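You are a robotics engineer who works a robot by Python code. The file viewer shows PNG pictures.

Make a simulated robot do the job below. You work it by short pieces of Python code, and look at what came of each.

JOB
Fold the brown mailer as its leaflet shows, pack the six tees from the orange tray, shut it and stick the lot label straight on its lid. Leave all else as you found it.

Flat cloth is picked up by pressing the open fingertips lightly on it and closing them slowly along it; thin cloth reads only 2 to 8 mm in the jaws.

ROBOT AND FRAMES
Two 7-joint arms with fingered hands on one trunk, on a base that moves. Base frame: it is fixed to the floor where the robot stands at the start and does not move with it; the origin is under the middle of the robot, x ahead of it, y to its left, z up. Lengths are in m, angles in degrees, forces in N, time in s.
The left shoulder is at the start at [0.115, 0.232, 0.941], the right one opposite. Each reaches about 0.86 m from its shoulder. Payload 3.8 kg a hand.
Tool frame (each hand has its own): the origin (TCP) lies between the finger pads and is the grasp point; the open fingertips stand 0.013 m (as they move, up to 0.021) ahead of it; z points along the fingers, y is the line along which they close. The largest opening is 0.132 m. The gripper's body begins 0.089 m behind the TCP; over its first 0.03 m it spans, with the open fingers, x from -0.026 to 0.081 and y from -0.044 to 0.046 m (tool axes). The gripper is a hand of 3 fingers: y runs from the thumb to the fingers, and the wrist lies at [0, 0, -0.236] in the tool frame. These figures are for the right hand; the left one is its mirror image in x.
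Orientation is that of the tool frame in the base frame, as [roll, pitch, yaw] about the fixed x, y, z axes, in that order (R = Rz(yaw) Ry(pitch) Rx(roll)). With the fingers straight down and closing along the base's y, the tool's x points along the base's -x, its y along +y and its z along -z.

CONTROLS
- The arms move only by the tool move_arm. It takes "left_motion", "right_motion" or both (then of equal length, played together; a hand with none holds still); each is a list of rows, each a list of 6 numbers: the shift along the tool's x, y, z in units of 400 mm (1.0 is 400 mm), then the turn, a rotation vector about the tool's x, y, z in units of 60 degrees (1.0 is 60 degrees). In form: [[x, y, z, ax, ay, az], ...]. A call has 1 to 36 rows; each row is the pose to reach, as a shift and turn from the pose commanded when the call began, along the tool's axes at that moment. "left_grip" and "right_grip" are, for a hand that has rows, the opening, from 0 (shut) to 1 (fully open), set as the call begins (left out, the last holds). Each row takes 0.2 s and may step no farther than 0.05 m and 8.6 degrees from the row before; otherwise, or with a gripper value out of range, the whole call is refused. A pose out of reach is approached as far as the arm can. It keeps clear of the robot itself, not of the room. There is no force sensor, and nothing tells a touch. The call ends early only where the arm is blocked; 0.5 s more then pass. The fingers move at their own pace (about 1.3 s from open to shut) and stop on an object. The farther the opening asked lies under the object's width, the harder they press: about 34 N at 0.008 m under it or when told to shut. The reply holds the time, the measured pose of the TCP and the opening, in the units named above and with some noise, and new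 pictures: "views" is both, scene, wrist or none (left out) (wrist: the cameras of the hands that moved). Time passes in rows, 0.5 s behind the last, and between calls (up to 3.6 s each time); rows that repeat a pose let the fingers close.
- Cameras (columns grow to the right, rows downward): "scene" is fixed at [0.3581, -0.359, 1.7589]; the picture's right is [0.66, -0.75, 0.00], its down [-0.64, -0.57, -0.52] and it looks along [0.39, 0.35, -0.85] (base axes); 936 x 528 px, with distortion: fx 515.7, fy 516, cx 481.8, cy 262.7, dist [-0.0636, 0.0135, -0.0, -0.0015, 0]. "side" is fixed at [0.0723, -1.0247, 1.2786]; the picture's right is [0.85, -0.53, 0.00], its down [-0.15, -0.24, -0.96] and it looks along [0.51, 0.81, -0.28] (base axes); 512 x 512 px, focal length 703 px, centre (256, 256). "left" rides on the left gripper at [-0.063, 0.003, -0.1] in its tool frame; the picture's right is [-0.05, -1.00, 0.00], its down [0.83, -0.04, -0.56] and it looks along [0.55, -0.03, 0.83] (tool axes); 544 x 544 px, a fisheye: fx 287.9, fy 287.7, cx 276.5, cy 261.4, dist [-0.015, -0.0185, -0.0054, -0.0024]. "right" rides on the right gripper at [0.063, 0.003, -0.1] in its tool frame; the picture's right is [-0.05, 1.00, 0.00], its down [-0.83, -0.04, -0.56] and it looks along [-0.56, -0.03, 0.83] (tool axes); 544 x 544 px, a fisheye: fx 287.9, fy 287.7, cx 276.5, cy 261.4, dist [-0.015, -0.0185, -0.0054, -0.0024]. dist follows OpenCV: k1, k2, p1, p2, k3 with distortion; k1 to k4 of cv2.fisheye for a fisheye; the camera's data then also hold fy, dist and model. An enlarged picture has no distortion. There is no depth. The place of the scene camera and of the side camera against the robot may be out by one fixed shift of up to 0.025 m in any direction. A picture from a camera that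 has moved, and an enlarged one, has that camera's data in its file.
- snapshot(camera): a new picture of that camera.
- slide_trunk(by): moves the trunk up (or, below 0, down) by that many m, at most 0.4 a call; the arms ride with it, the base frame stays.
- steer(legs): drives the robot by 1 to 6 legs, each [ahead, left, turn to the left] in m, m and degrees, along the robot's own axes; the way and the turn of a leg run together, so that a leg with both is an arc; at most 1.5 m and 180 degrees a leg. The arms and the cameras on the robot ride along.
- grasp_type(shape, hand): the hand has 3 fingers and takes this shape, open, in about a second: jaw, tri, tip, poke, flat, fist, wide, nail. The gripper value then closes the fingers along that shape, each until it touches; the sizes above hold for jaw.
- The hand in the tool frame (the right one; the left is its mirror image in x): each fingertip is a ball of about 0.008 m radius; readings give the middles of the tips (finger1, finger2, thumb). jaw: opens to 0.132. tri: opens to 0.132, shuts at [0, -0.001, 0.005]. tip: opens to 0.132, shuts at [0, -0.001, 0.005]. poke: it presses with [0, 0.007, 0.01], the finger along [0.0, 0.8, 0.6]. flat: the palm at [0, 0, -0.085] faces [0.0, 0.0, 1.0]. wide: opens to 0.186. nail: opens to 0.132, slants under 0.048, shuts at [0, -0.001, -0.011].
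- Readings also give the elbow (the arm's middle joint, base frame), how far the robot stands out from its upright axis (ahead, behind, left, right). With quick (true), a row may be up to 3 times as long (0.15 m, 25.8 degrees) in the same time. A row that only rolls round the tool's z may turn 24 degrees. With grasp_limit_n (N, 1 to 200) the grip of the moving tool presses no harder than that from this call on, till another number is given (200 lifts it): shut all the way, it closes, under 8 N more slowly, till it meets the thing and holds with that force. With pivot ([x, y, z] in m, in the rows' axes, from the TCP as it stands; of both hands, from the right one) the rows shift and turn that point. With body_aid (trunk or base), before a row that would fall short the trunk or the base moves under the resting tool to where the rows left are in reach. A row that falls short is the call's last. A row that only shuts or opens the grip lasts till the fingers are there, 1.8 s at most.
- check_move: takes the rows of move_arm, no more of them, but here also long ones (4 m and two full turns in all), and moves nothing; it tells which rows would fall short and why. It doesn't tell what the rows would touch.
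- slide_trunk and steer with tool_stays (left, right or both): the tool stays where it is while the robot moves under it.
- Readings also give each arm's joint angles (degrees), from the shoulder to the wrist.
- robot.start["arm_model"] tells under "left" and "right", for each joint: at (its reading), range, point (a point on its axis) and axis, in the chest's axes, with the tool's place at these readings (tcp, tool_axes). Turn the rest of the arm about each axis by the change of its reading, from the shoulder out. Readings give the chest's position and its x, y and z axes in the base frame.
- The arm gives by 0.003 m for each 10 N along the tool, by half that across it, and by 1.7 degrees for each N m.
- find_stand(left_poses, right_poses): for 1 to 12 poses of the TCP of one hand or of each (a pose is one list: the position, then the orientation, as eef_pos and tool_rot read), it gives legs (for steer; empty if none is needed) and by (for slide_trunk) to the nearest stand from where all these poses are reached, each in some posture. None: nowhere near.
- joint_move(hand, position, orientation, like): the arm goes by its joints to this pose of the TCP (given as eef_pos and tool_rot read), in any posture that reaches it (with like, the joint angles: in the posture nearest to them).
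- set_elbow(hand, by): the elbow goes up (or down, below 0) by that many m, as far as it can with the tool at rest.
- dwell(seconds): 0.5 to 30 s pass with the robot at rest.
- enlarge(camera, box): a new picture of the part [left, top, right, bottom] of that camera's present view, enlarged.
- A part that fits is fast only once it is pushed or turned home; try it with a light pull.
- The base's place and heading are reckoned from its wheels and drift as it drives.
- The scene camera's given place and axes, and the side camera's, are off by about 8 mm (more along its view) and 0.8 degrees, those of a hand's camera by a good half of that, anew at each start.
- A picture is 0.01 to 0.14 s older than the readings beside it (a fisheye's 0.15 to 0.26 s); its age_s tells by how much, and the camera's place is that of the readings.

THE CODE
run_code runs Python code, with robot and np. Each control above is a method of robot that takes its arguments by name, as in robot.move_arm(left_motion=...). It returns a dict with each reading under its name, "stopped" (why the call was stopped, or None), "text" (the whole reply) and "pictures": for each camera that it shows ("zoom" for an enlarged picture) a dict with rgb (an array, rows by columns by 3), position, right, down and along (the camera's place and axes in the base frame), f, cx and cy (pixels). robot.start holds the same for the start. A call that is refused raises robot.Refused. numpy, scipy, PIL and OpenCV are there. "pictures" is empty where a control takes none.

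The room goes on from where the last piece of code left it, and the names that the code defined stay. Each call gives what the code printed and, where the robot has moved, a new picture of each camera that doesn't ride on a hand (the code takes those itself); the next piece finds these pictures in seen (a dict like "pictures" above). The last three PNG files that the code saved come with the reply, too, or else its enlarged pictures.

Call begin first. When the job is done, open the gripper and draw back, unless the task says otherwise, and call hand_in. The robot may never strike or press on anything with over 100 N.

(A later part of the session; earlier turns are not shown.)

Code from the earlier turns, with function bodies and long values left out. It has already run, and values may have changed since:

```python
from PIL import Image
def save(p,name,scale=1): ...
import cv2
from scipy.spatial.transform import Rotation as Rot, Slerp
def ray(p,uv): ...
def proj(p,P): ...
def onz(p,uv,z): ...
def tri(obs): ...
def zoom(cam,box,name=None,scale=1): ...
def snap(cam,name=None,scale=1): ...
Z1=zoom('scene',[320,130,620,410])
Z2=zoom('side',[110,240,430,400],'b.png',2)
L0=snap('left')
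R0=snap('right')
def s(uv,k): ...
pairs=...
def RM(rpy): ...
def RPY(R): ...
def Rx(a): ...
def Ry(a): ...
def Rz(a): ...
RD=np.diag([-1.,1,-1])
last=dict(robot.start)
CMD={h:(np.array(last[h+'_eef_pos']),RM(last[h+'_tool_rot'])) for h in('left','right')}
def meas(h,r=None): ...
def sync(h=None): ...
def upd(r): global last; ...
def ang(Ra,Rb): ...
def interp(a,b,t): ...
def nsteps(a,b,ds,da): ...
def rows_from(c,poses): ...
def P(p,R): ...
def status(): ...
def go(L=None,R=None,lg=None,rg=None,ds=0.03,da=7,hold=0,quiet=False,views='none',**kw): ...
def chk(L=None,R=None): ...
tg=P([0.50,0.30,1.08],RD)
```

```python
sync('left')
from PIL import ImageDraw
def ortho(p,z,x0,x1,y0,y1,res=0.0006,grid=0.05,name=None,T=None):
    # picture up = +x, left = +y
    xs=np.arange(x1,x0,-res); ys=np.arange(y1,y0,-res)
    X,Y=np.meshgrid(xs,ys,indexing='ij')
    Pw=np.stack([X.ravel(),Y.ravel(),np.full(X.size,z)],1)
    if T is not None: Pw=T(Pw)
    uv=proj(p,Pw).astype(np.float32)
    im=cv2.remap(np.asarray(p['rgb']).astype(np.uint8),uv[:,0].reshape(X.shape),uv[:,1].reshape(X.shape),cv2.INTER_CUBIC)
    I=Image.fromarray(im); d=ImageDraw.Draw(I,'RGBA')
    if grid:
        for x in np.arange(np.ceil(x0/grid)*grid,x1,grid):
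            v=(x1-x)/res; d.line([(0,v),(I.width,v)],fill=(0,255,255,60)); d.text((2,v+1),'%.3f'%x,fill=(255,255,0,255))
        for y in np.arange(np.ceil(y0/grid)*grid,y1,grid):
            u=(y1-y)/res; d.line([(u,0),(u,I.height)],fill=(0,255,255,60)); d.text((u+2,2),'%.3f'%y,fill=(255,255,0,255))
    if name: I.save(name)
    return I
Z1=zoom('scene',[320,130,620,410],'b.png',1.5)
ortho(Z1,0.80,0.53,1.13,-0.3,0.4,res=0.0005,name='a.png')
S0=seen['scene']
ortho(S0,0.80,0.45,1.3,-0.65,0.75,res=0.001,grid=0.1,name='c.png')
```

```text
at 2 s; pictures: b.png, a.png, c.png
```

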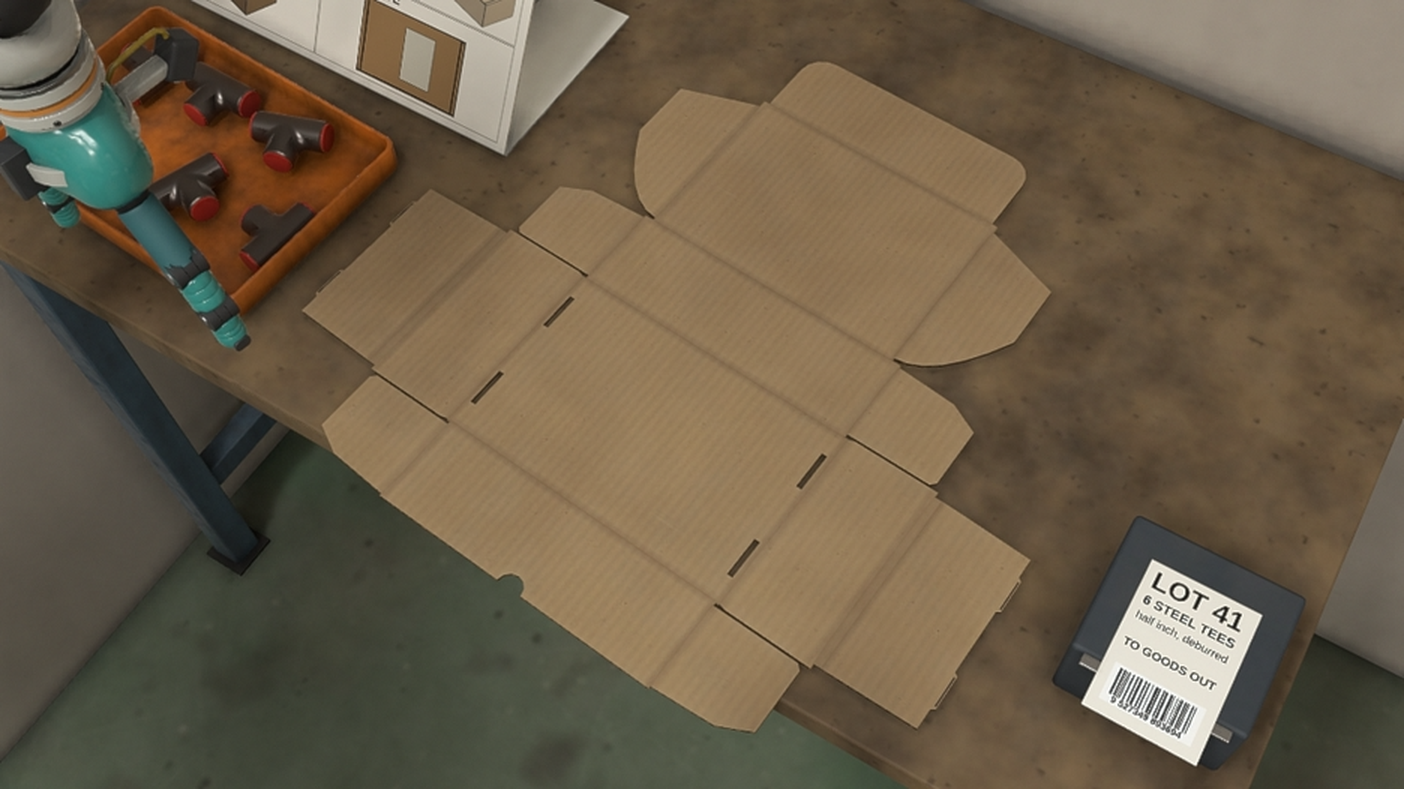

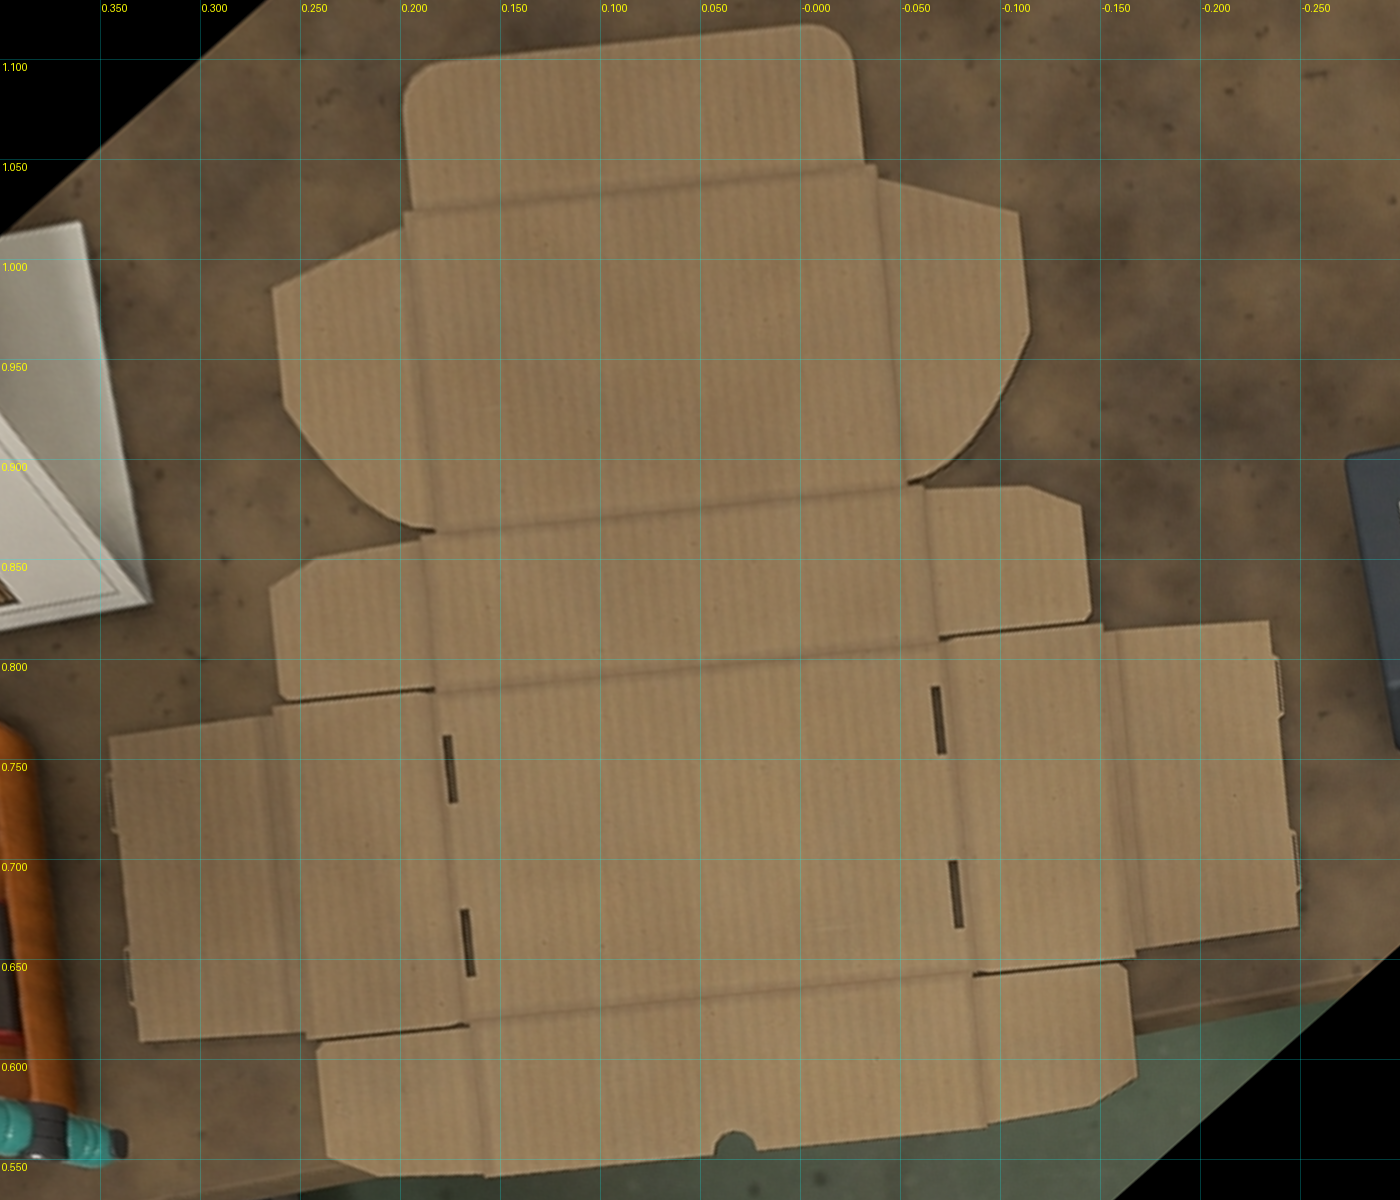

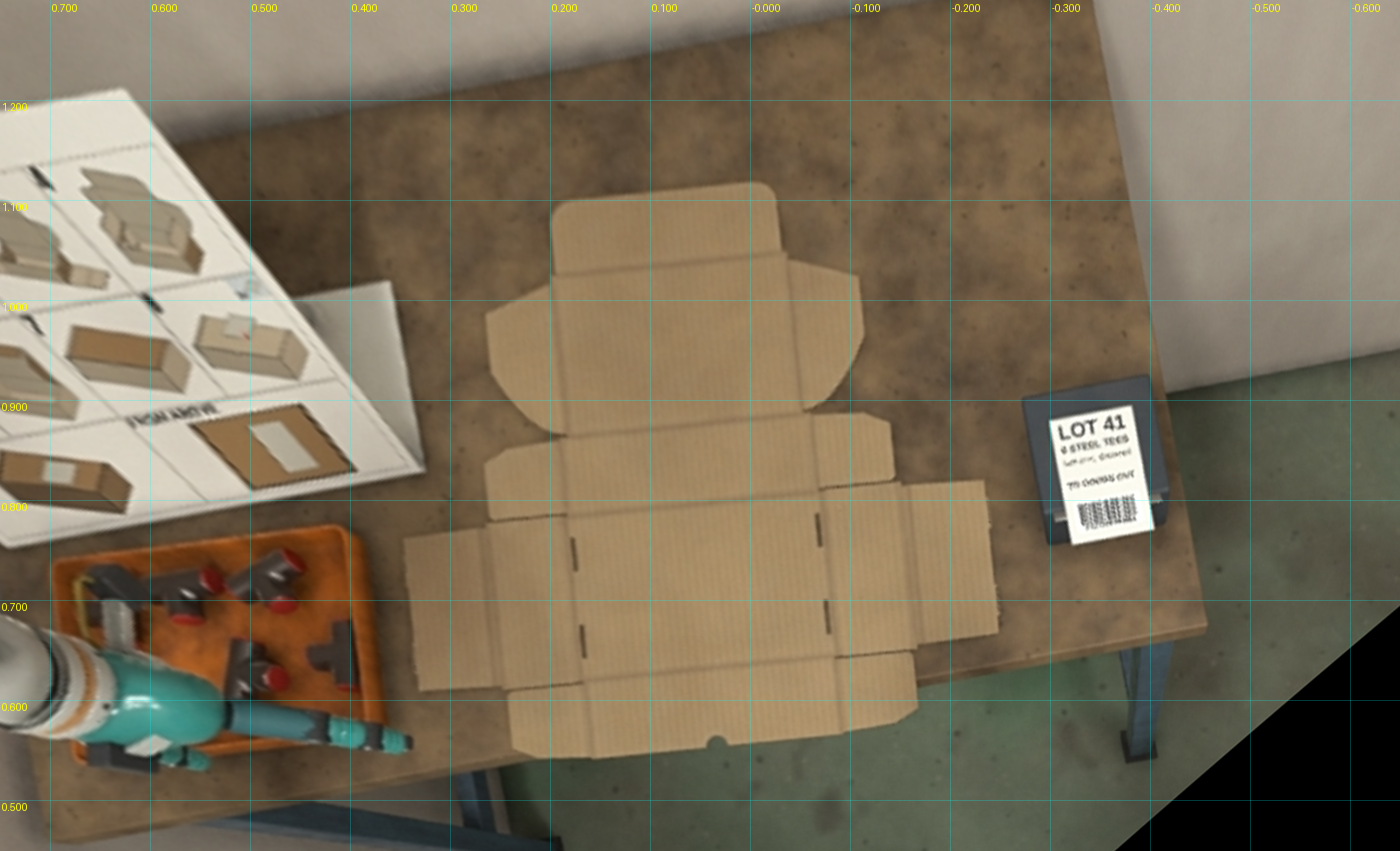

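```python
AM=robot.start['arm_model']
def chest(r=None):
    r=r or last
    return np.array(r['chest position']),np.array(r['chest axes']).T
def _rod(a,t):
    K=np.array([[0,-a[2],a[1]],[a[2],0,-a[0]],[-a[1],a[0],0]]); return np.eye(3)+np.sin(t)*K+(1-np.cos(t))*K@K
MOD={h:dict(at=np.array(AM[h]['at']),rng=np.array(AM[h]['range']),pt=np.array(AM[h]['point']),ax=np.array([np.array(a)/np.linalg.norm(a) for a in AM[h]['axis']]),tcp=np.array(AM[h]['tcp']),R=np.array(AM[h]['tool_axes']).T) for h in AM}
def fk(h,q,ch=None,full=False):
    m=MOD[h]; cp,cR=ch or chest()
    R=cR.copy(); t=cp.copy(); pts=[]; axs=[]
    for i in range(7):
        pts.append(R@m['pt'][i]+t); axs.append(R@m['ax'][i])
        Ri=_rod(m['ax'][i],np.radians(q[i]-m['at'][i]))
        t=t+R@(m['pt'][i]-Ri@m['pt'][i]); R=R@Ri
    p=R@m['tcp']+t; Rt=R@m['R']
    return (p,Rt,np.array(pts),np.array(axs)) if full else (p,Rt)
for h in AM:
    p,R=fk(h,last[h+'_joint angles']); print(h,p,meas(h)[0],ang(R,meas(h)[1]))
_go_old=go
r=upd(robot.slide_trunk(by=0.15)); print(r['text'])
```

```text
left [0.5169 0.2395 1.047 ] [0.5173 0.2377 1.0478] 0.08553290025063973
right [ 0.3151 -0.1941  1.0724] [ 0.3171 -0.1956  1.0724] 0.038588408913028074
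clock: 4.3
left_eef_pos: [0.5195, 0.2356, 1.1969]
left_tool_rot: [-179.6, 0.2, 180.0]
left_width: 0.1318
left_shape: jaw
left_fingertips: [[-0.0115, 0.0741, 0.0044], [0.0122, 0.0736, 0.0056], [0.0005, -0.0749, 0.0035]]
left_joint angles: [156.3, 65.0, -94.3, 66.2, -59.1, 115.2, -52.6]
left_elbow: [0.2954, 0.3758, 1.2904]
right_eef_pos: [0.3166, -0.195, 1.2242]
right_tool_rot: [180.0, -0.1, 179.9]
right_width: 0.132
right_shape: jaw
right_fingertips: [[0.0119, 0.074, 0.0048], [-0.0123, 0.0737, 0.0047], [0.0001, -0.0753, 0.0038]]
right_joint angles: [19.8, 147.0, 53.2, 92.2, -28.5, 109.8, 142.1]
right_elbow: [0.138, -0.4004, 1.335]
trunk travel left (down, up): [-0.375, 0.107]
robot x, y, heading: [-0.0007, 0.0, -0.3]
stands out: [0.606, 0.28, 0.449, 0.479]
chest position: [0.0414, -0.0, 1.0733]
chest axes: [[0.8911, 0.0, -0.4539], [0.0, 1.0, 0.0], [0.4539, 0.0, 0.8911]]
at 4 s; pictures: scene, side
```

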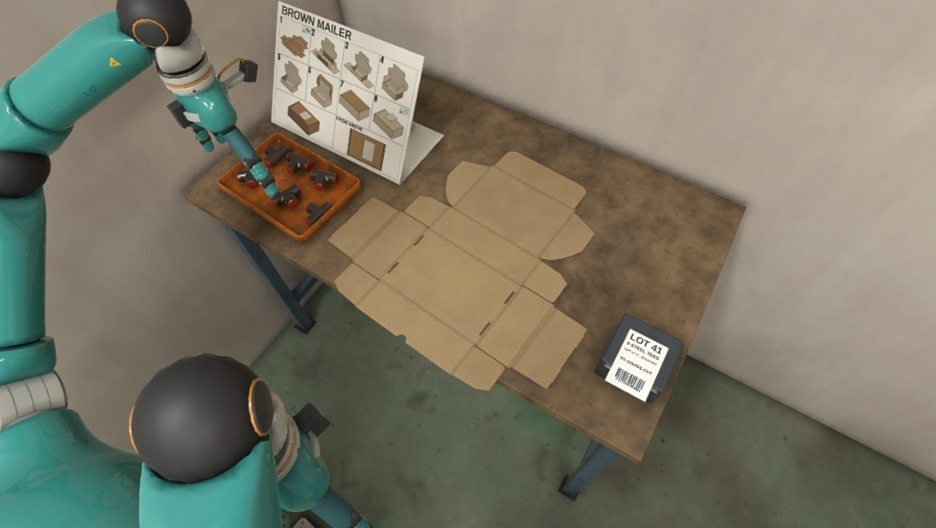

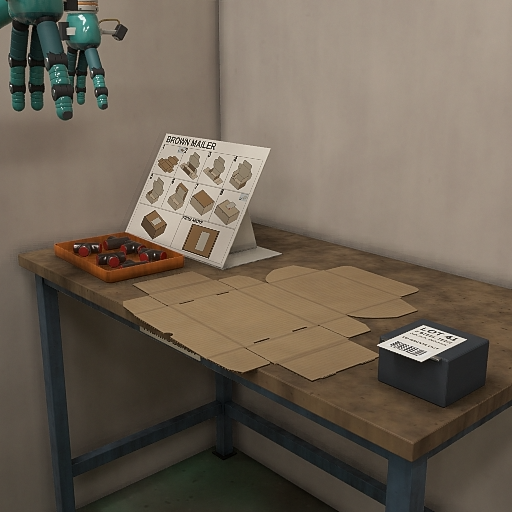

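```python
sync()
from scipy.optimize import least_squares
def ik(h,pose,q0=None,ch=None,marg=6,iters=120):
    m=MOD[h]; ch=ch or chest()
    q=np.array(q0 if q0 is not None else last[h+'_joint angles'],float)
    lo=m['rng'][:,0]+1; hi=m['rng'][:,1]-1; mid=(lo+hi)/2; half=(hi-lo)/2
    for it in range(iters):
        p,R,pts,axs=fk(h,q,ch,True)
        e=np.r_[pose[0]-p,0.2*Rot.from_matrix(pose[1]@R.T).as_rotvec()]
        J=np.vstack([np.cross(axs,p-pts).T,0.2*axs.T])
        u=(q-mid)/half
        w=1/(1+ (np.abs(u)**8)*30)
        Jw=J*w
        Jp=(w[:,None]*Jw.T)@np.linalg.inv(Jw@Jw.T+1e-4*np.eye(6))
        g=-(u**5)*0.15
        dq=Jp@e+(np.eye(7)-np.linalg.pinv(J)@J)@g*(1 if it<iters-15 else 0)
        mx=np.abs(dq).max()
        if mx>0.25: dq*=0.25/mx
        q=np.clip(q+np.degrees(dq),lo,hi)
        if mx<2e-4 and np.linalg.norm(e)<3e-4: break
    p,R=fk(h,q,ch)
    return q,np.linalg.norm(pose[0]-p),ang(R,pose[1]),np.minimum(q-lo,hi-q).min()
def chs(dx=0,dy=0,yaw=0):
    cp,cR=chest(); return (Rz(yaw)@cp+np.array([dx,dy,0]),Rz(yaw)@cR)
import time
t=time.time()
for dx in (0.1,0.2,0.28):
  for x in (0.6,0.7,0.8,0.9):
    for z in (0.81,0.95):
        q,e,a,mg=ik('left',P([x,0.12,z],RD),q0=[100,40,-60,70,-70,80,-30],ch=chs(dx))
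        print(dx,x,z,np.round(q),round(e,3),round(a,1),round(mg))
print(time.time()-t)
zoom('side',[0,0,140,140],'a.png',1.5)
zoom('scene',[150,30,300,220],'b.png',1.5)
```

```text
0.1 0.6 0.81 [113.  58. -87. 104. -86.  77. -20.] 0.0 0.0 37
0.1 0.6 0.95 [129.  62. -85. 101. -72.  88. -23.] 0.0 0.0 26
0.1 0.7 0.81 [115.  48. -88.  76. -82.  79. -38.] 0.0 0.0 35
0.1 0.7 0.95 [129.  51. -89.  73. -71.  89. -41.] 0.0 0.0 25
0.1 0.8 0.81 [115.  20. -83.  13. -82.  86. -73.] 0.0 0.1 10
0.1 0.8 0.95 [128.  23. -88.  11. -76.  97. -74.] 0.003 1.1 8
0.1 0.9 0.81 [115.  20. -90.  11. -76.  71. -75.] 0.043 13.8 8
0.1 0.9 0.95 [126.  24. -90.  11. -75.  82. -75.] 0.044 14.9 8
0.2 0.6 0.81 [112.  63. -86. 126. -91.  77.  -2.] 0.0 0.0 17
0.2 0.6 0.95 [129.  68. -79. 123. -70.  87.  -7.] 0.0 0.0 20
0.2 0.7 0.81 [113.  58. -87. 104. -86.  77. -20.] 0.0 0.0 37
0.2 0.7 0.95 [129.  62. -85. 101. -72.  88. -23.] 0.0 0.0 26
0.2 0.8 0.81 [115.  48. -88.  76. -82.  79. -38.] 0.0 0.0 35
0.2 0.8 0.95 [129.  51. -89.  73. -71.  89. -41.] 0.0 0.0 25
0.2 0.9 0.81 [115.  20. -83.  13. -82.  86. -73.] 0.0 0.1 10
0.2 0.9 0.95 [128.  23. -88.  11. -76.  97. -74.] 0.003 1.1 8
0.28 0.6 0.81 [112.  63. -86. 142. -95.  78.  13.] 0.0 0.0 1
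0.28 0.6 0.95 [128.  70. -73. 138. -66.  86.   7.] 0.0 0.0 5
0.28 0.7 0.81 [113.  63. -86. 122. -90.  77.  -6.] 0.0 0.0 21
0.28 0.7 0.95 [129.  67. -81. 119. -70.  87. -10.] 0.0 0.0 24
0.28 0.8 0.81 [114.  57. -87.  99. -85.  77. -23.] 0.0 0.0 37
0.28 0.8 0.95 [129.  60. -86.  96. -72.  88. -27.] 0.0 0.0 26
0.28 0.9 0.81 [115.  45. -88.  69. -81.  79. -42.] 0.0 0.0 35
0.28 0.9 0.95 [129.  48. -90.  66. -71.  90. -45.] 0.0 0.0 24
2.3209481239318848
at 4 s; pictures: a.png, b.png
```

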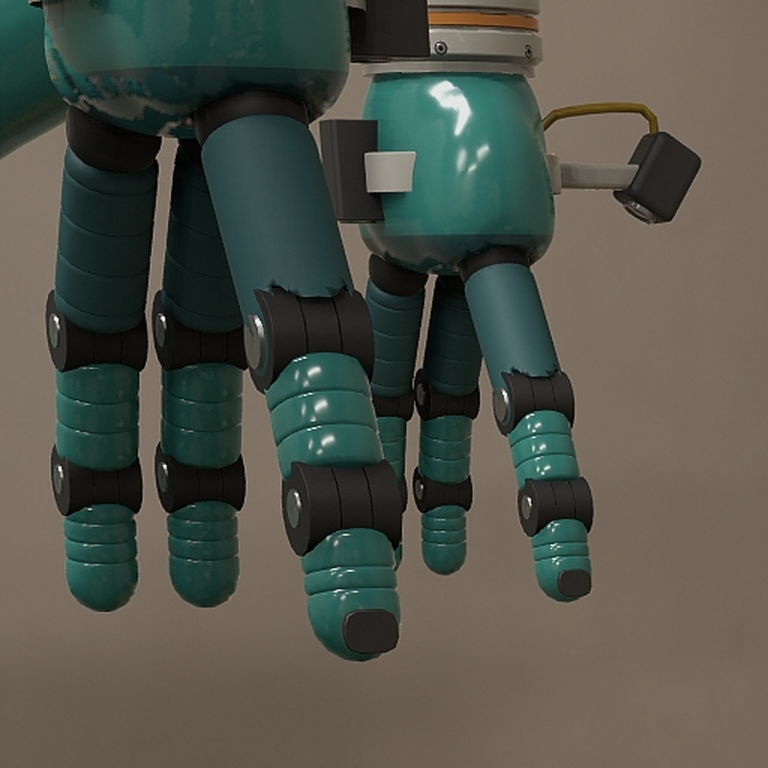

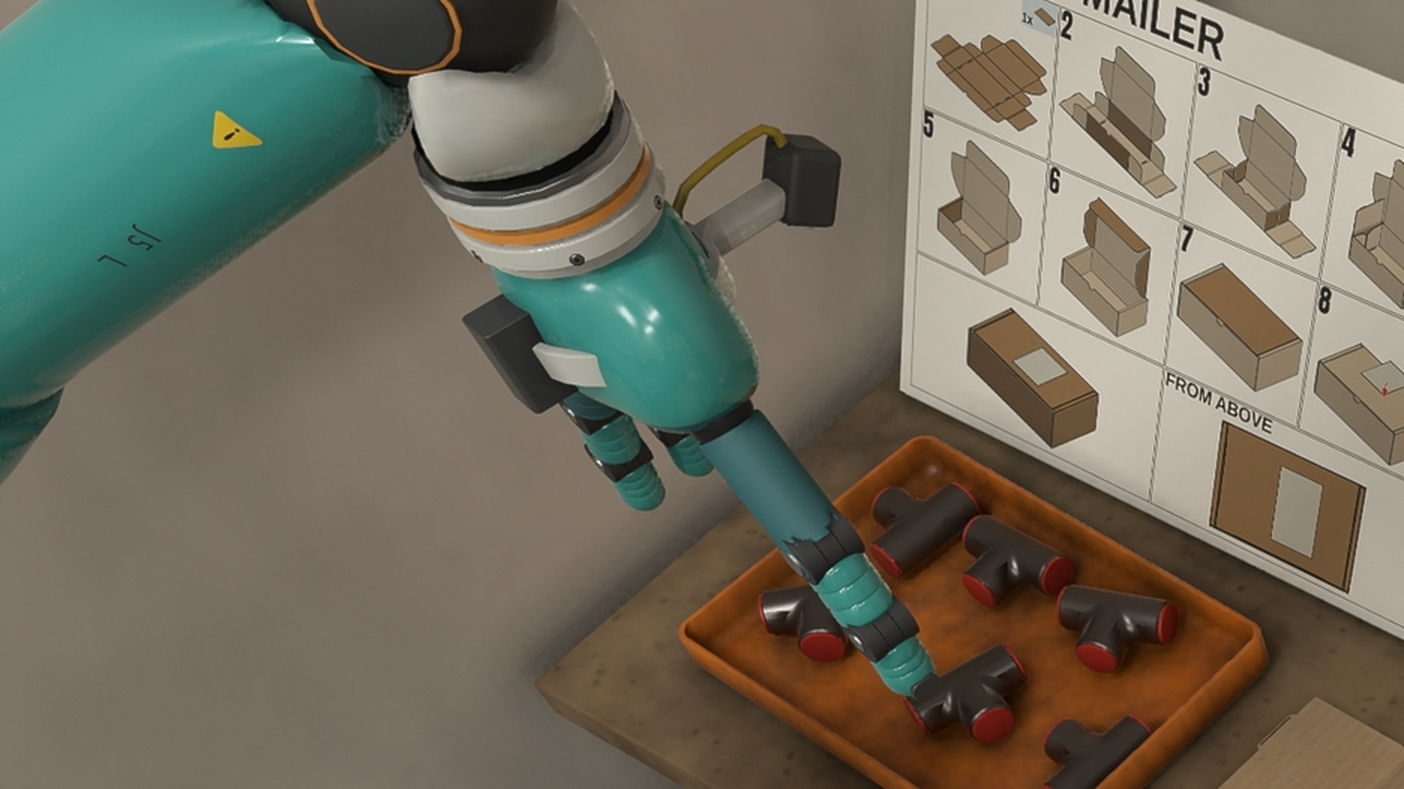

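```python
def go(L=None,R=None,lg=None,rg=None,ds=0.03,da=7,hold=0,quiet=False,views='none',**kw):
    W={}
    for h,w in(('left',L),('right',R)):
        if w is not None: W[h]=[w] if isinstance(w,tuple) else list(w)
    if lg is not None and 'left' not in W: W['left']=[CMD['left']]
    if rg is not None and 'right' not in W: W['right']=[CMD['right']]
    n=max(len(w) for w in W.values())
    for h in W: W[h]=W[h]+[W[h][-1]]*(n-len(W[h]))
    path={h:[] for h in W}; cur={h:CMD[h] for h in W}
    for i in range(n):
        k=max(nsteps(cur[h],W[h][i],ds,da) for h in W)
        for h in W:
            path[h]+=[interp(cur[h],W[h][i],(j+1)/k) for j in range(k)]; cur[h]=W[h][i]
    for h in W: path[h]+=[path[h][-1]]*hold
    N=len(next(iter(path.values()))); i=0
    while i<N:
        j=min(N,i+36)
        while any(ang(CMD[h][1],path[h][k][1])>150 for h in W for k in range(i,j)): j-=1
        a=dict(views=views,**kw)
        for h in W: a[h+'_motion']=rows_from(CMD[h],path[h][i:j])
        if i==0:
            if lg is not None: a['left_grip']=float(lg)
            if rg is not None: a['right_grip']=float(rg)
        r=upd(robot.move_arm(**a))
        extra=[l for l in r['text'].split('\n') if not any(l.startswith(k) for k in ('clock','left_','right_','trunk travel','robot x','stands out','chest ','left joints allow','right joints allow'))and l.strip()]
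        if extra: print('NOTE',extra)
        if r['stopped'] or 'out of reach' in r['text']:
            print('STOPPED:',r['stopped'])
            for h in W: CMD[h]=path[h][j-1]
            status()
            for h in W: sync(h)
            raise RuntimeError('move fell short')
        for h in W: CMD[h]=path[h][j-1]
        i=j
    if not quiet: status()
    return True
def shape(h,s_):
    r=upd(robot.grasp_type(shape=s_,hand=h)); print(h,s_,r[h+'_width'],r[h+'_fingertips'])
tg=P([0.45,-0.25,1.02],Rz(55)@RD)
chk(R=tg)
go(R=tg)
p=snap('side'); print(proj(p,tg[0]))
```

```text
every row is in reach
right fingertips at the last pose, as now bent (base frame): [[0.383, -0.217, 1.014], [0.397, -0.198, 1.014], [0.512, -0.293, 1.015]]
left pos [0.518  0.2364 1.1969] rpy [-179.5    0.4 -180. ] err mm [-1.5  0.8  0. ] ang 0.2 w 0.1318 J [156.0, 65.3, -94.3, 66.7, -59.0, 114.8, -52.4]
right pos [ 0.4518 -0.2503  1.0198] rpy [-179.9    0.1 -124.9] err mm [ 1.8 -0.3 -0.2] ang 0.2 w 0.132 J [-10.6, 139.6, 51.4, 101.5, -51.6, 83.6, 77.8]
t 6.7 stopped None
[[185.2038 262.1101]]
at 7 s; pictures: scene, side
```

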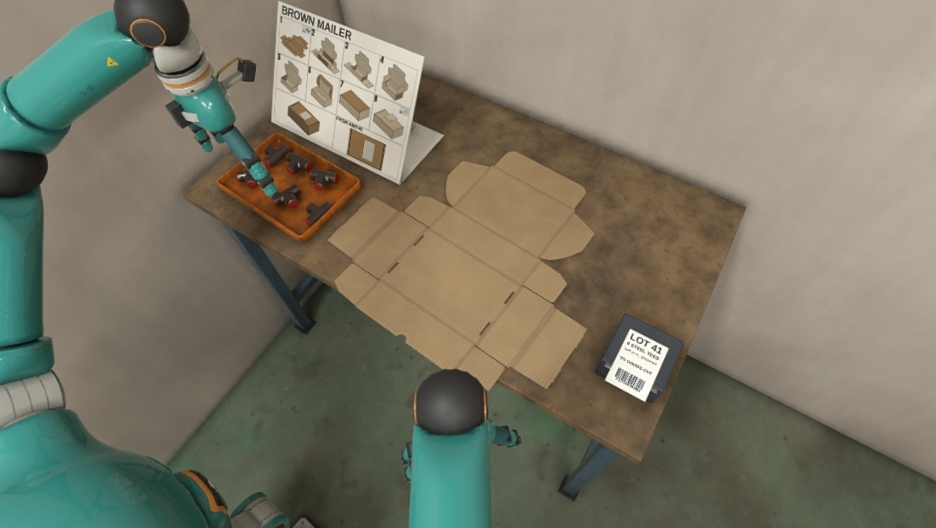

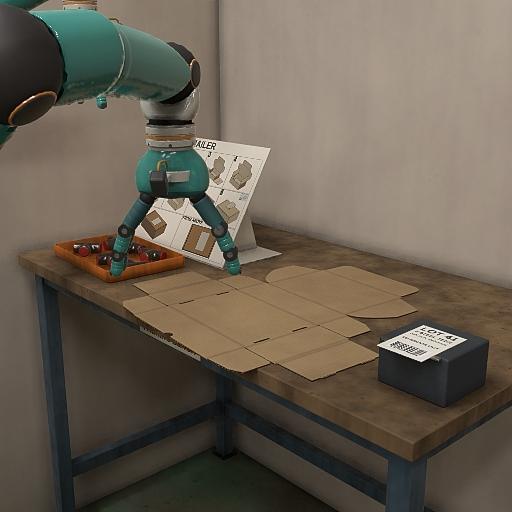

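```python
tiles=[]
def tile(lbl):
    p=zoom('side',[105,150,255,300]); I=Image.fromarray(p['rgb'].astype(np.uint8)).resize((400,400)); ImageDraw.Draw(I).text((4,4),lbl+' %.3f'%last['right_width'],fill='yellow'); tiles.append(I)
    print(lbl,last['right_width'],last['right_fingertips'])
def sheet(tiles,n,name):
    w,h=tiles[0].size; S=Image.new('RGB',(w*n,h*((len(tiles)+n-1)//n)))
    for i,t in enumerate(tiles): S.paste(t,((i%n)*w,(i//n)*h))
    S.save(name)
go(rg=0.4,quiet=True); tile('jaw .4')
go(rg=0.0,quiet=True); tile('jaw 0')
shape('right','nail'); tile('nail open')
go(rg=0.35,quiet=True); tile('nail .35')
go(rg=0.15,quiet=True); tile('nail .15')
go(rg=0.0,quiet=True); tile('nail 0')
shape('right','poke'); tile('poke')
shape('right','flat'); tile('flat')
shape('right','fist'); tile('fist')
shape('right','tip'); go(rg=0.0,quiet=True); tile('tip 0')
shape('right','wide'); tile('wide')
shape('right','tri'); go(rg=0.0,quiet=True); tile('tri 0')
shape('right','jaw')
sheet(tiles,4,'a.png')
```

```text
jaw .4 0.0496 [[0.0118, 0.0305, 0.0046], [-0.0122, 0.0319, 0.0049], [-0.0005, -0.0342, 0.0037]]
jaw 0 0.0001 [[0.0121, 0.0001, 0.002], [-0.0118, -0.0016, 0.0023], [-0.0002, 0.0026, -0.0001]]
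right nail 0.1226 [[0.012, 0.0707, 0.0065], [-0.0126, 0.0712, 0.0062], [0.0004, -0.0692, 0.0059]]
nail open 0.1226 [[0.012, 0.0707, 0.0065], [-0.0126, 0.0712, 0.0062], [0.0004, -0.0692, 0.0059]]
nail .35 0.0478 [[0.0116, 0.0317, -0.0111], [-0.0115, 0.0306, -0.0105], [-0.0011, -0.032, -0.0114]]
nail .15 0.0181 [[0.0121, 0.0165, -0.011], [-0.0126, 0.0174, -0.011], [-0.0001, -0.0193, -0.0121]]
nail 0 0.0 [[0.0119, 0.0028, -0.0119], [-0.0121, 0.0034, -0.0124], [0.0002, -0.0061, -0.0135]]
right poke 0.0 [[0.0121, 0.0151, -0.0188], [-0.0119, 0.015, -0.0186], [0.0002, 0.0264, -0.0153]]
poke 0.0 [[0.0121, 0.0151, -0.0188], [-0.0119, 0.015, -0.0186], [0.0002, 0.0264, -0.0153]]
right flat 0.1261 [[0.0117, 0.0121, 0.0141], [-0.0119, 0.0118, 0.0139], [-0.0001, 0.0215, 0.002]]
flat 0.1261 [[0.0117, 0.0121, 0.0141], [-0.0119, 0.0118, 0.0139], [-0.0001, 0.0215, 0.002]]
right fist 0.0 [[0.0121, -0.0342, -0.075], [-0.0122, -0.0348, -0.0747], [-0.0006, 0.0074, -0.0032]]
fist 0.0 [[0.0121, -0.0342, -0.075], [-0.0122, -0.0348, -0.0747], [-0.0006, 0.0074, -0.0032]]
right tip 0.0581 [[0.0114, -0.0466, -0.0499], [-0.0122, -0.0472, -0.0504], [-0.0003, -0.039, 0.0137]]
tip 0 0.0 [[0.0115, -0.0304, -0.0178], [-0.0115, -0.0305, -0.018], [0.0006, 0.0033, 0.0005]]
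right wide 0.1479 [[0.0116, 0.0966, -0.0086], [-0.0121, 0.0982, -0.0085], [-0.0003, -0.096, -0.0105]]
wide 0.1479 [[0.0116, 0.0966, -0.0086], [-0.0121, 0.0982, -0.0085], [-0.0003, -0.096, -0.0105]]
right tri 0.1312 [[0.0119, 0.0762, 0.004], [-0.0123, 0.0755, 0.0051], [0.0001, -0.0755, 0.0038]]
tri 0 0.0 [[0.0122, 0.0, 0.003], [-0.0121, 0.0005, 0.0031], [0.0003, 0.0001, 0.0014]]
right jaw 0.1318 [[0.0128, 0.0647, 0.0087], [-0.012, 0.0696, 0.0074], [0.0, -0.071, 0.0058]]
at 36 s; pictures: scene, side, a.png
```

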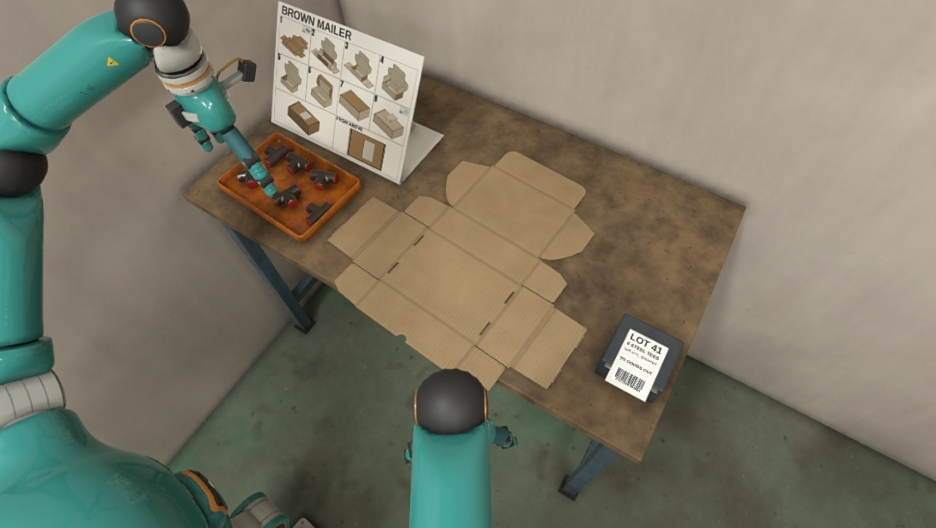

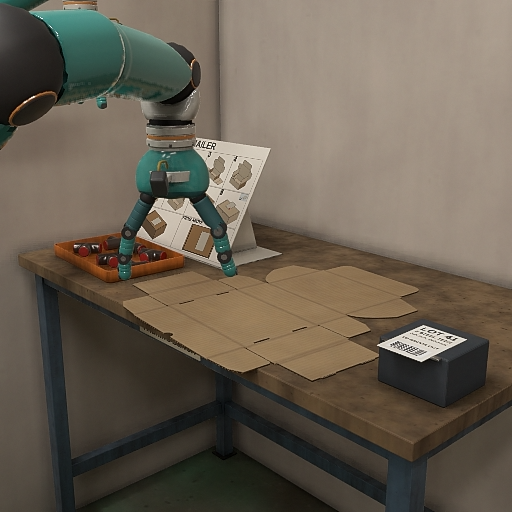

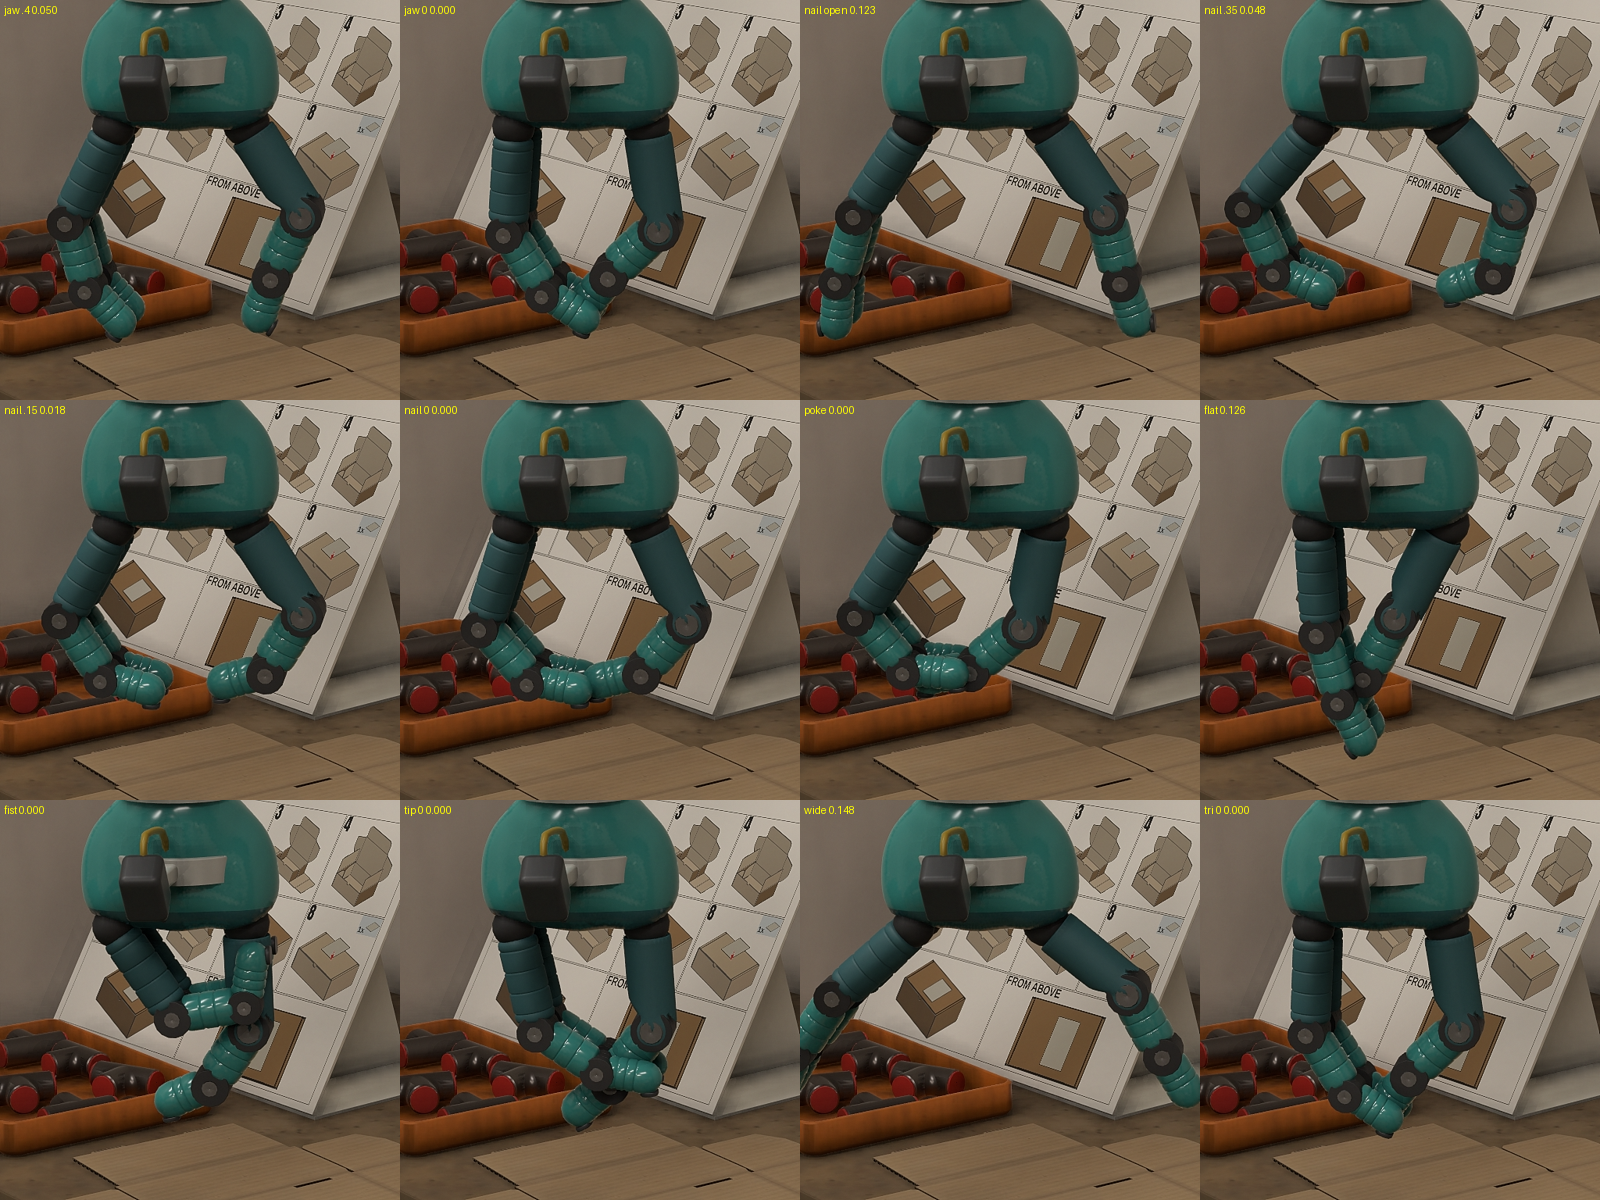

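```python
r=upd(robot.steer(legs=[[0.17,-0.012,6.0]])); print(r['text']); sync()
```

```text
clock: 37.7
left_eef_pos: [0.6671, 0.2866, 1.1976]
left_tool_rot: [-180.0, 0.2, -174.0]
left_width: 0.1318
left_shape: jaw
left_fingertips: [[-0.0115, 0.0741, 0.0044], [0.0122, 0.0736, 0.0056], [0.0005, -0.0749, 0.0035]]
left_joint angles: [156.0, 65.0, -94.4, 66.4, -59.2, 115.1, -52.6]
left_elbow: [0.4292, 0.4003, 1.2931]
right_eef_pos: [0.6519, -0.203, 1.0199]
right_tool_rot: [-180.0, 0.0, -118.8]
right_width: 0.1317
right_shape: jaw
right_fingertips: [[0.0126, 0.0741, 0.0047], [-0.0119, 0.0737, 0.0055], [-0.0003, -0.0761, 0.004]]
right_joint angles: [-10.5, 139.6, 51.5, 101.6, -51.6, 83.7, 77.9]
right_elbow: [0.4407, -0.4153, 1.2708]
trunk travel left (down, up): [-0.375, 0.107]
robot x, y, heading: [0.1753, -0.0062, 6.0]
stands out: [0.605, 0.28, 0.449, 0.516]
chest position: [0.2169, 0.0011, 1.0738]
chest axes: [[0.8881, 0.0946, -0.4499], [-0.106, 0.9944, 0.0], [0.4473, 0.0477, 0.8931]]
at 38 s; pictures: scene, side
```

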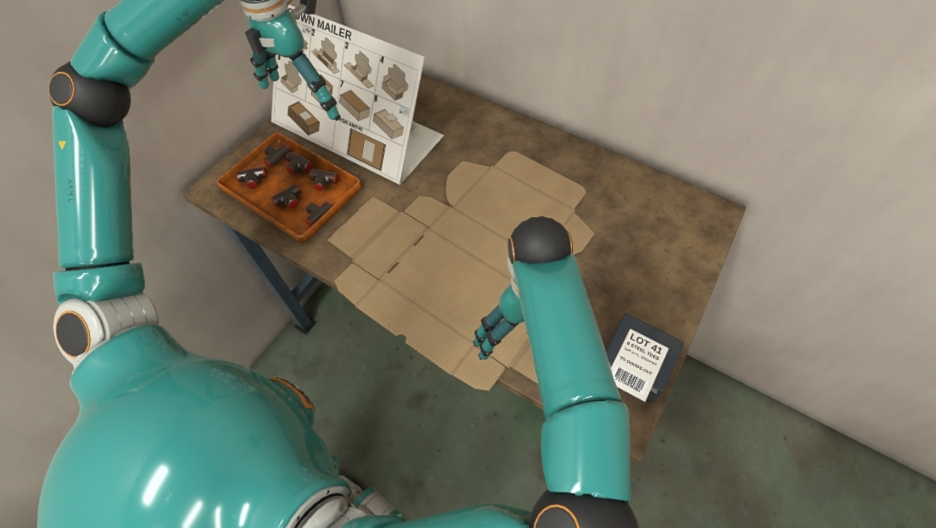

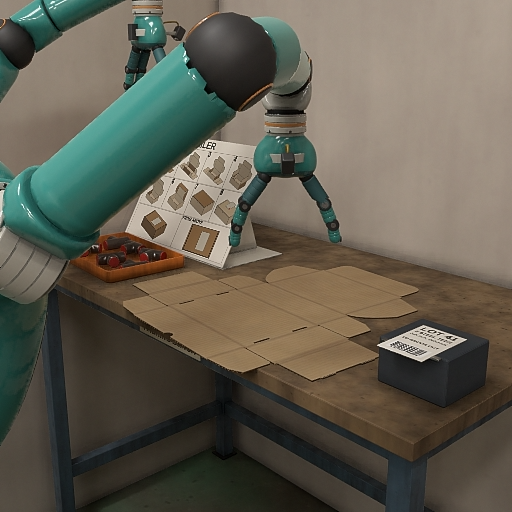

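```python
tg=P([0.62,-0.12,1.0],Rz(6)@RD)
rng=np.random.default_rng(0)
sols=[]
for i in range(14):
    q0=rng.uniform(MOD['right']['rng'][:,0]*0.8,MOD['right']['rng'][:,1]*0.8)
    q,e,a,mg=ik('right',tg,q0=q0)
    if e<0.002: print(np.round(q),round(mg),fk('right',q,full=True)[2][3])
```

```text
[140.  75. -90. 116. -63.  88. 159.] 12 [ 0.5183 -0.4012  1.231 ]
[-23. 146.  69. 106. -55.  82. 149.] 0 [ 0.474  -0.38    1.2608]
[-23. 146.  69. 106. -55.  82. 149.] 0 [ 0.474  -0.38    1.2608]
[-26. 145.  74. 106. 124. -84. -29.] 1 [ 0.4792 -0.3835  1.2517]
[130.  74. -77. 116. 114. -94. -18.] 20 [ 0.5319 -0.4038  1.2021]
[-26. 145.  74. 106. 124. -84. -29.] 1 [ 0.4792 -0.3835  1.2517]
[141.  75. -90. 116. -63.  88. 159.] 12 [ 0.518  -0.4011  1.2316]
[-23. 146.  69. 106. -55.  82. 149.] 0 [ 0.474  -0.38    1.2608]
at 38 s; pictures: none, as the robot has not moved
```

```python
def jm(h,pose,like=None):
    a=dict(hand=h,position=list(map(float,pose[0])),orientation=list(map(float,RPY(pose[1]))))
    if like is not None: a['like']=list(map(float,like))
    r=upd(robot.joint_move(**a))
    if r['stopped']: print('STOPPED',r['stopped']); sync(h)
    else: CMD[h]=pose
    status()
go(R=P([0.65,-0.22,1.10],CMD['right'][1]),quiet=True)
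tg=P([0.66,-0.20,1.08],Rz(150)@RD)
q,e,a,mg=ik('right',tg,q0=[135,65,-80,110,-70,90,-20]); print(q,e,mg)
jm('right',tg,q)
```

```text
[139.6916  81.8215 -81.4146 101.9512 -61.9569 104.7179  -0.2186] 1.8382515795740143e-09 9.28213672968586
left pos [0.6681 0.2864 1.1973] rpy [-180.     0.2 -174. ] err mm [ 1.  -0.2 -0.3] ang 0.0 w 0.1318 J [156.1, 64.9, -94.4, 66.3, -59.2, 115.2, -52.6]
right pos [ 0.6608 -0.2001  1.0816] rpy [-180.     0.   -29.7] err mm [ 0.8 -0.1  1.6] ang 0.3 w 0.1317 J [140.7, 81.8, -82.4, 102.0, -61.6, 104.5, -0.4]
t 44.3 stopped None
at 44 s; pictures: scene, side
```

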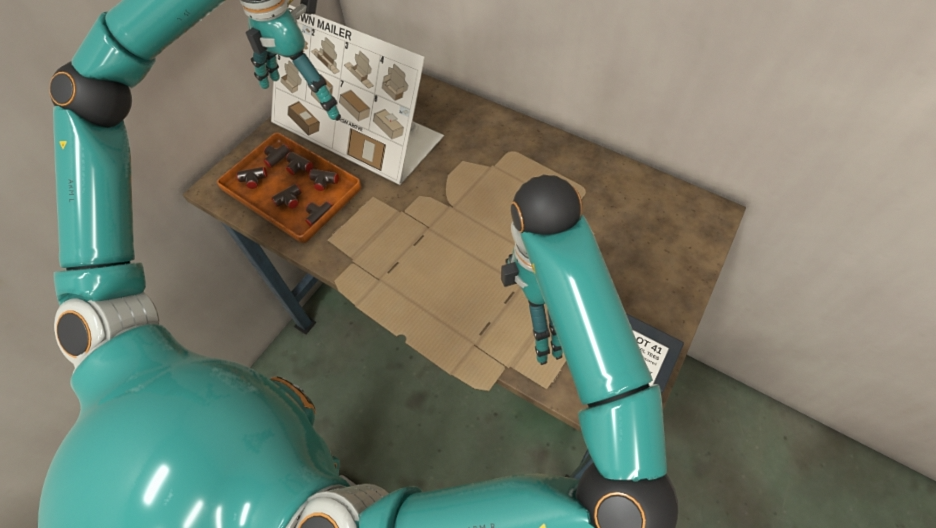

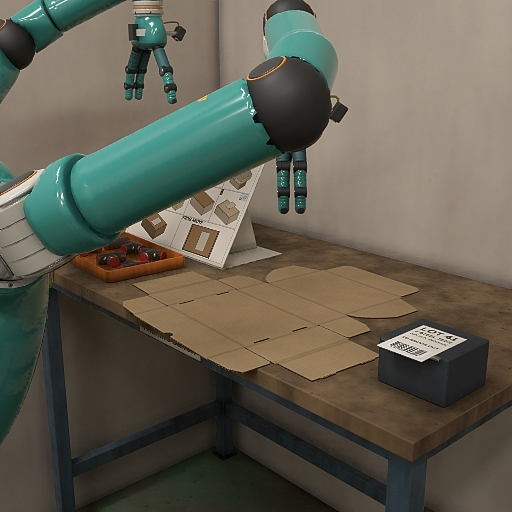

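```python
CAL=[]
def calshot(h):
    r=upd(robot.dwell(seconds=0.5)); p=snap(h); CAL.append((h,p,meas(h),CMD[h],np.array(last[h+'_fingertips'])))
    return Image.fromarray(p['rgb'].astype(np.uint8))
tiles=[]
for pos,yaw in [([0.72,0.0,0.93],180),([0.72,0.02,0.90],100),([0.69,0.0,0.92],50),([0.70,0.03,0.95],230)]:
    go(R=P(pos,Rz(yaw)@RD),ds=0.045,da=8.4,quiet=True); tiles.append(calshot('right'))
go(R=P([0.62,-0.25,1.0],Rz(180)@RD),ds=0.045,da=8.4)
for pos,yaw in [([0.72,0.1,0.93],10),([0.72,0.08,0.90],90),([0.69,0.1,0.92],140),([0.70,0.07,0.95],-40)]:
    if abs(yaw+40)<1: go(L=P(pos,Rz(50)@RD),ds=0.045,da=8.4,quiet=True)
    go(L=P(pos,Rz(yaw)@RD),ds=0.045,da=8.4,quiet=True); tiles.append(calshot('left'))
sheet([t.resize((400,400)) for t in tiles],4,'a.png')
status()
```

```text
left pos [0.6679 0.2865 1.1974] rpy [-179.9    0.2 -174. ] err mm [ 0.8 -0.1 -0.2] ang 0.1 w 0.1318 J [154.7, 65.3, -94.7, 67.6, -59.0, 113.9, -52.4]
right pos [ 0.6201 -0.2509  1.0031] rpy [-179.9   -0.2   -0.4] err mm [ 0.1 -0.9  3.1] ang 0.5 w 0.1317 J [122.6, 95.5, -74.0, 119.7, -66.9, 97.0, -30.1]
t 58.9 stopped None
left pos [0.7014 0.07   0.949 ] rpy [-179.9   -0.1  140.1] err mm [ 1.4  0.  -1. ] ang 0.2 w 0.1318 J [133.7, 43.0, -91.0, 83.9, -68.1, 84.5, -69.2]
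right pos [ 0.62   -0.2504  1.0014] rpy [179.9   0.    0. ] err mm [ 0.  -0.4  1.4] ang 0.1 w 0.1317 J [128.5, 95.7, -79.9, 119.5, -66.2, 96.4, -30.6]
t 72.2 stopped None
at 72 s; pictures: scene, side, a.png
```

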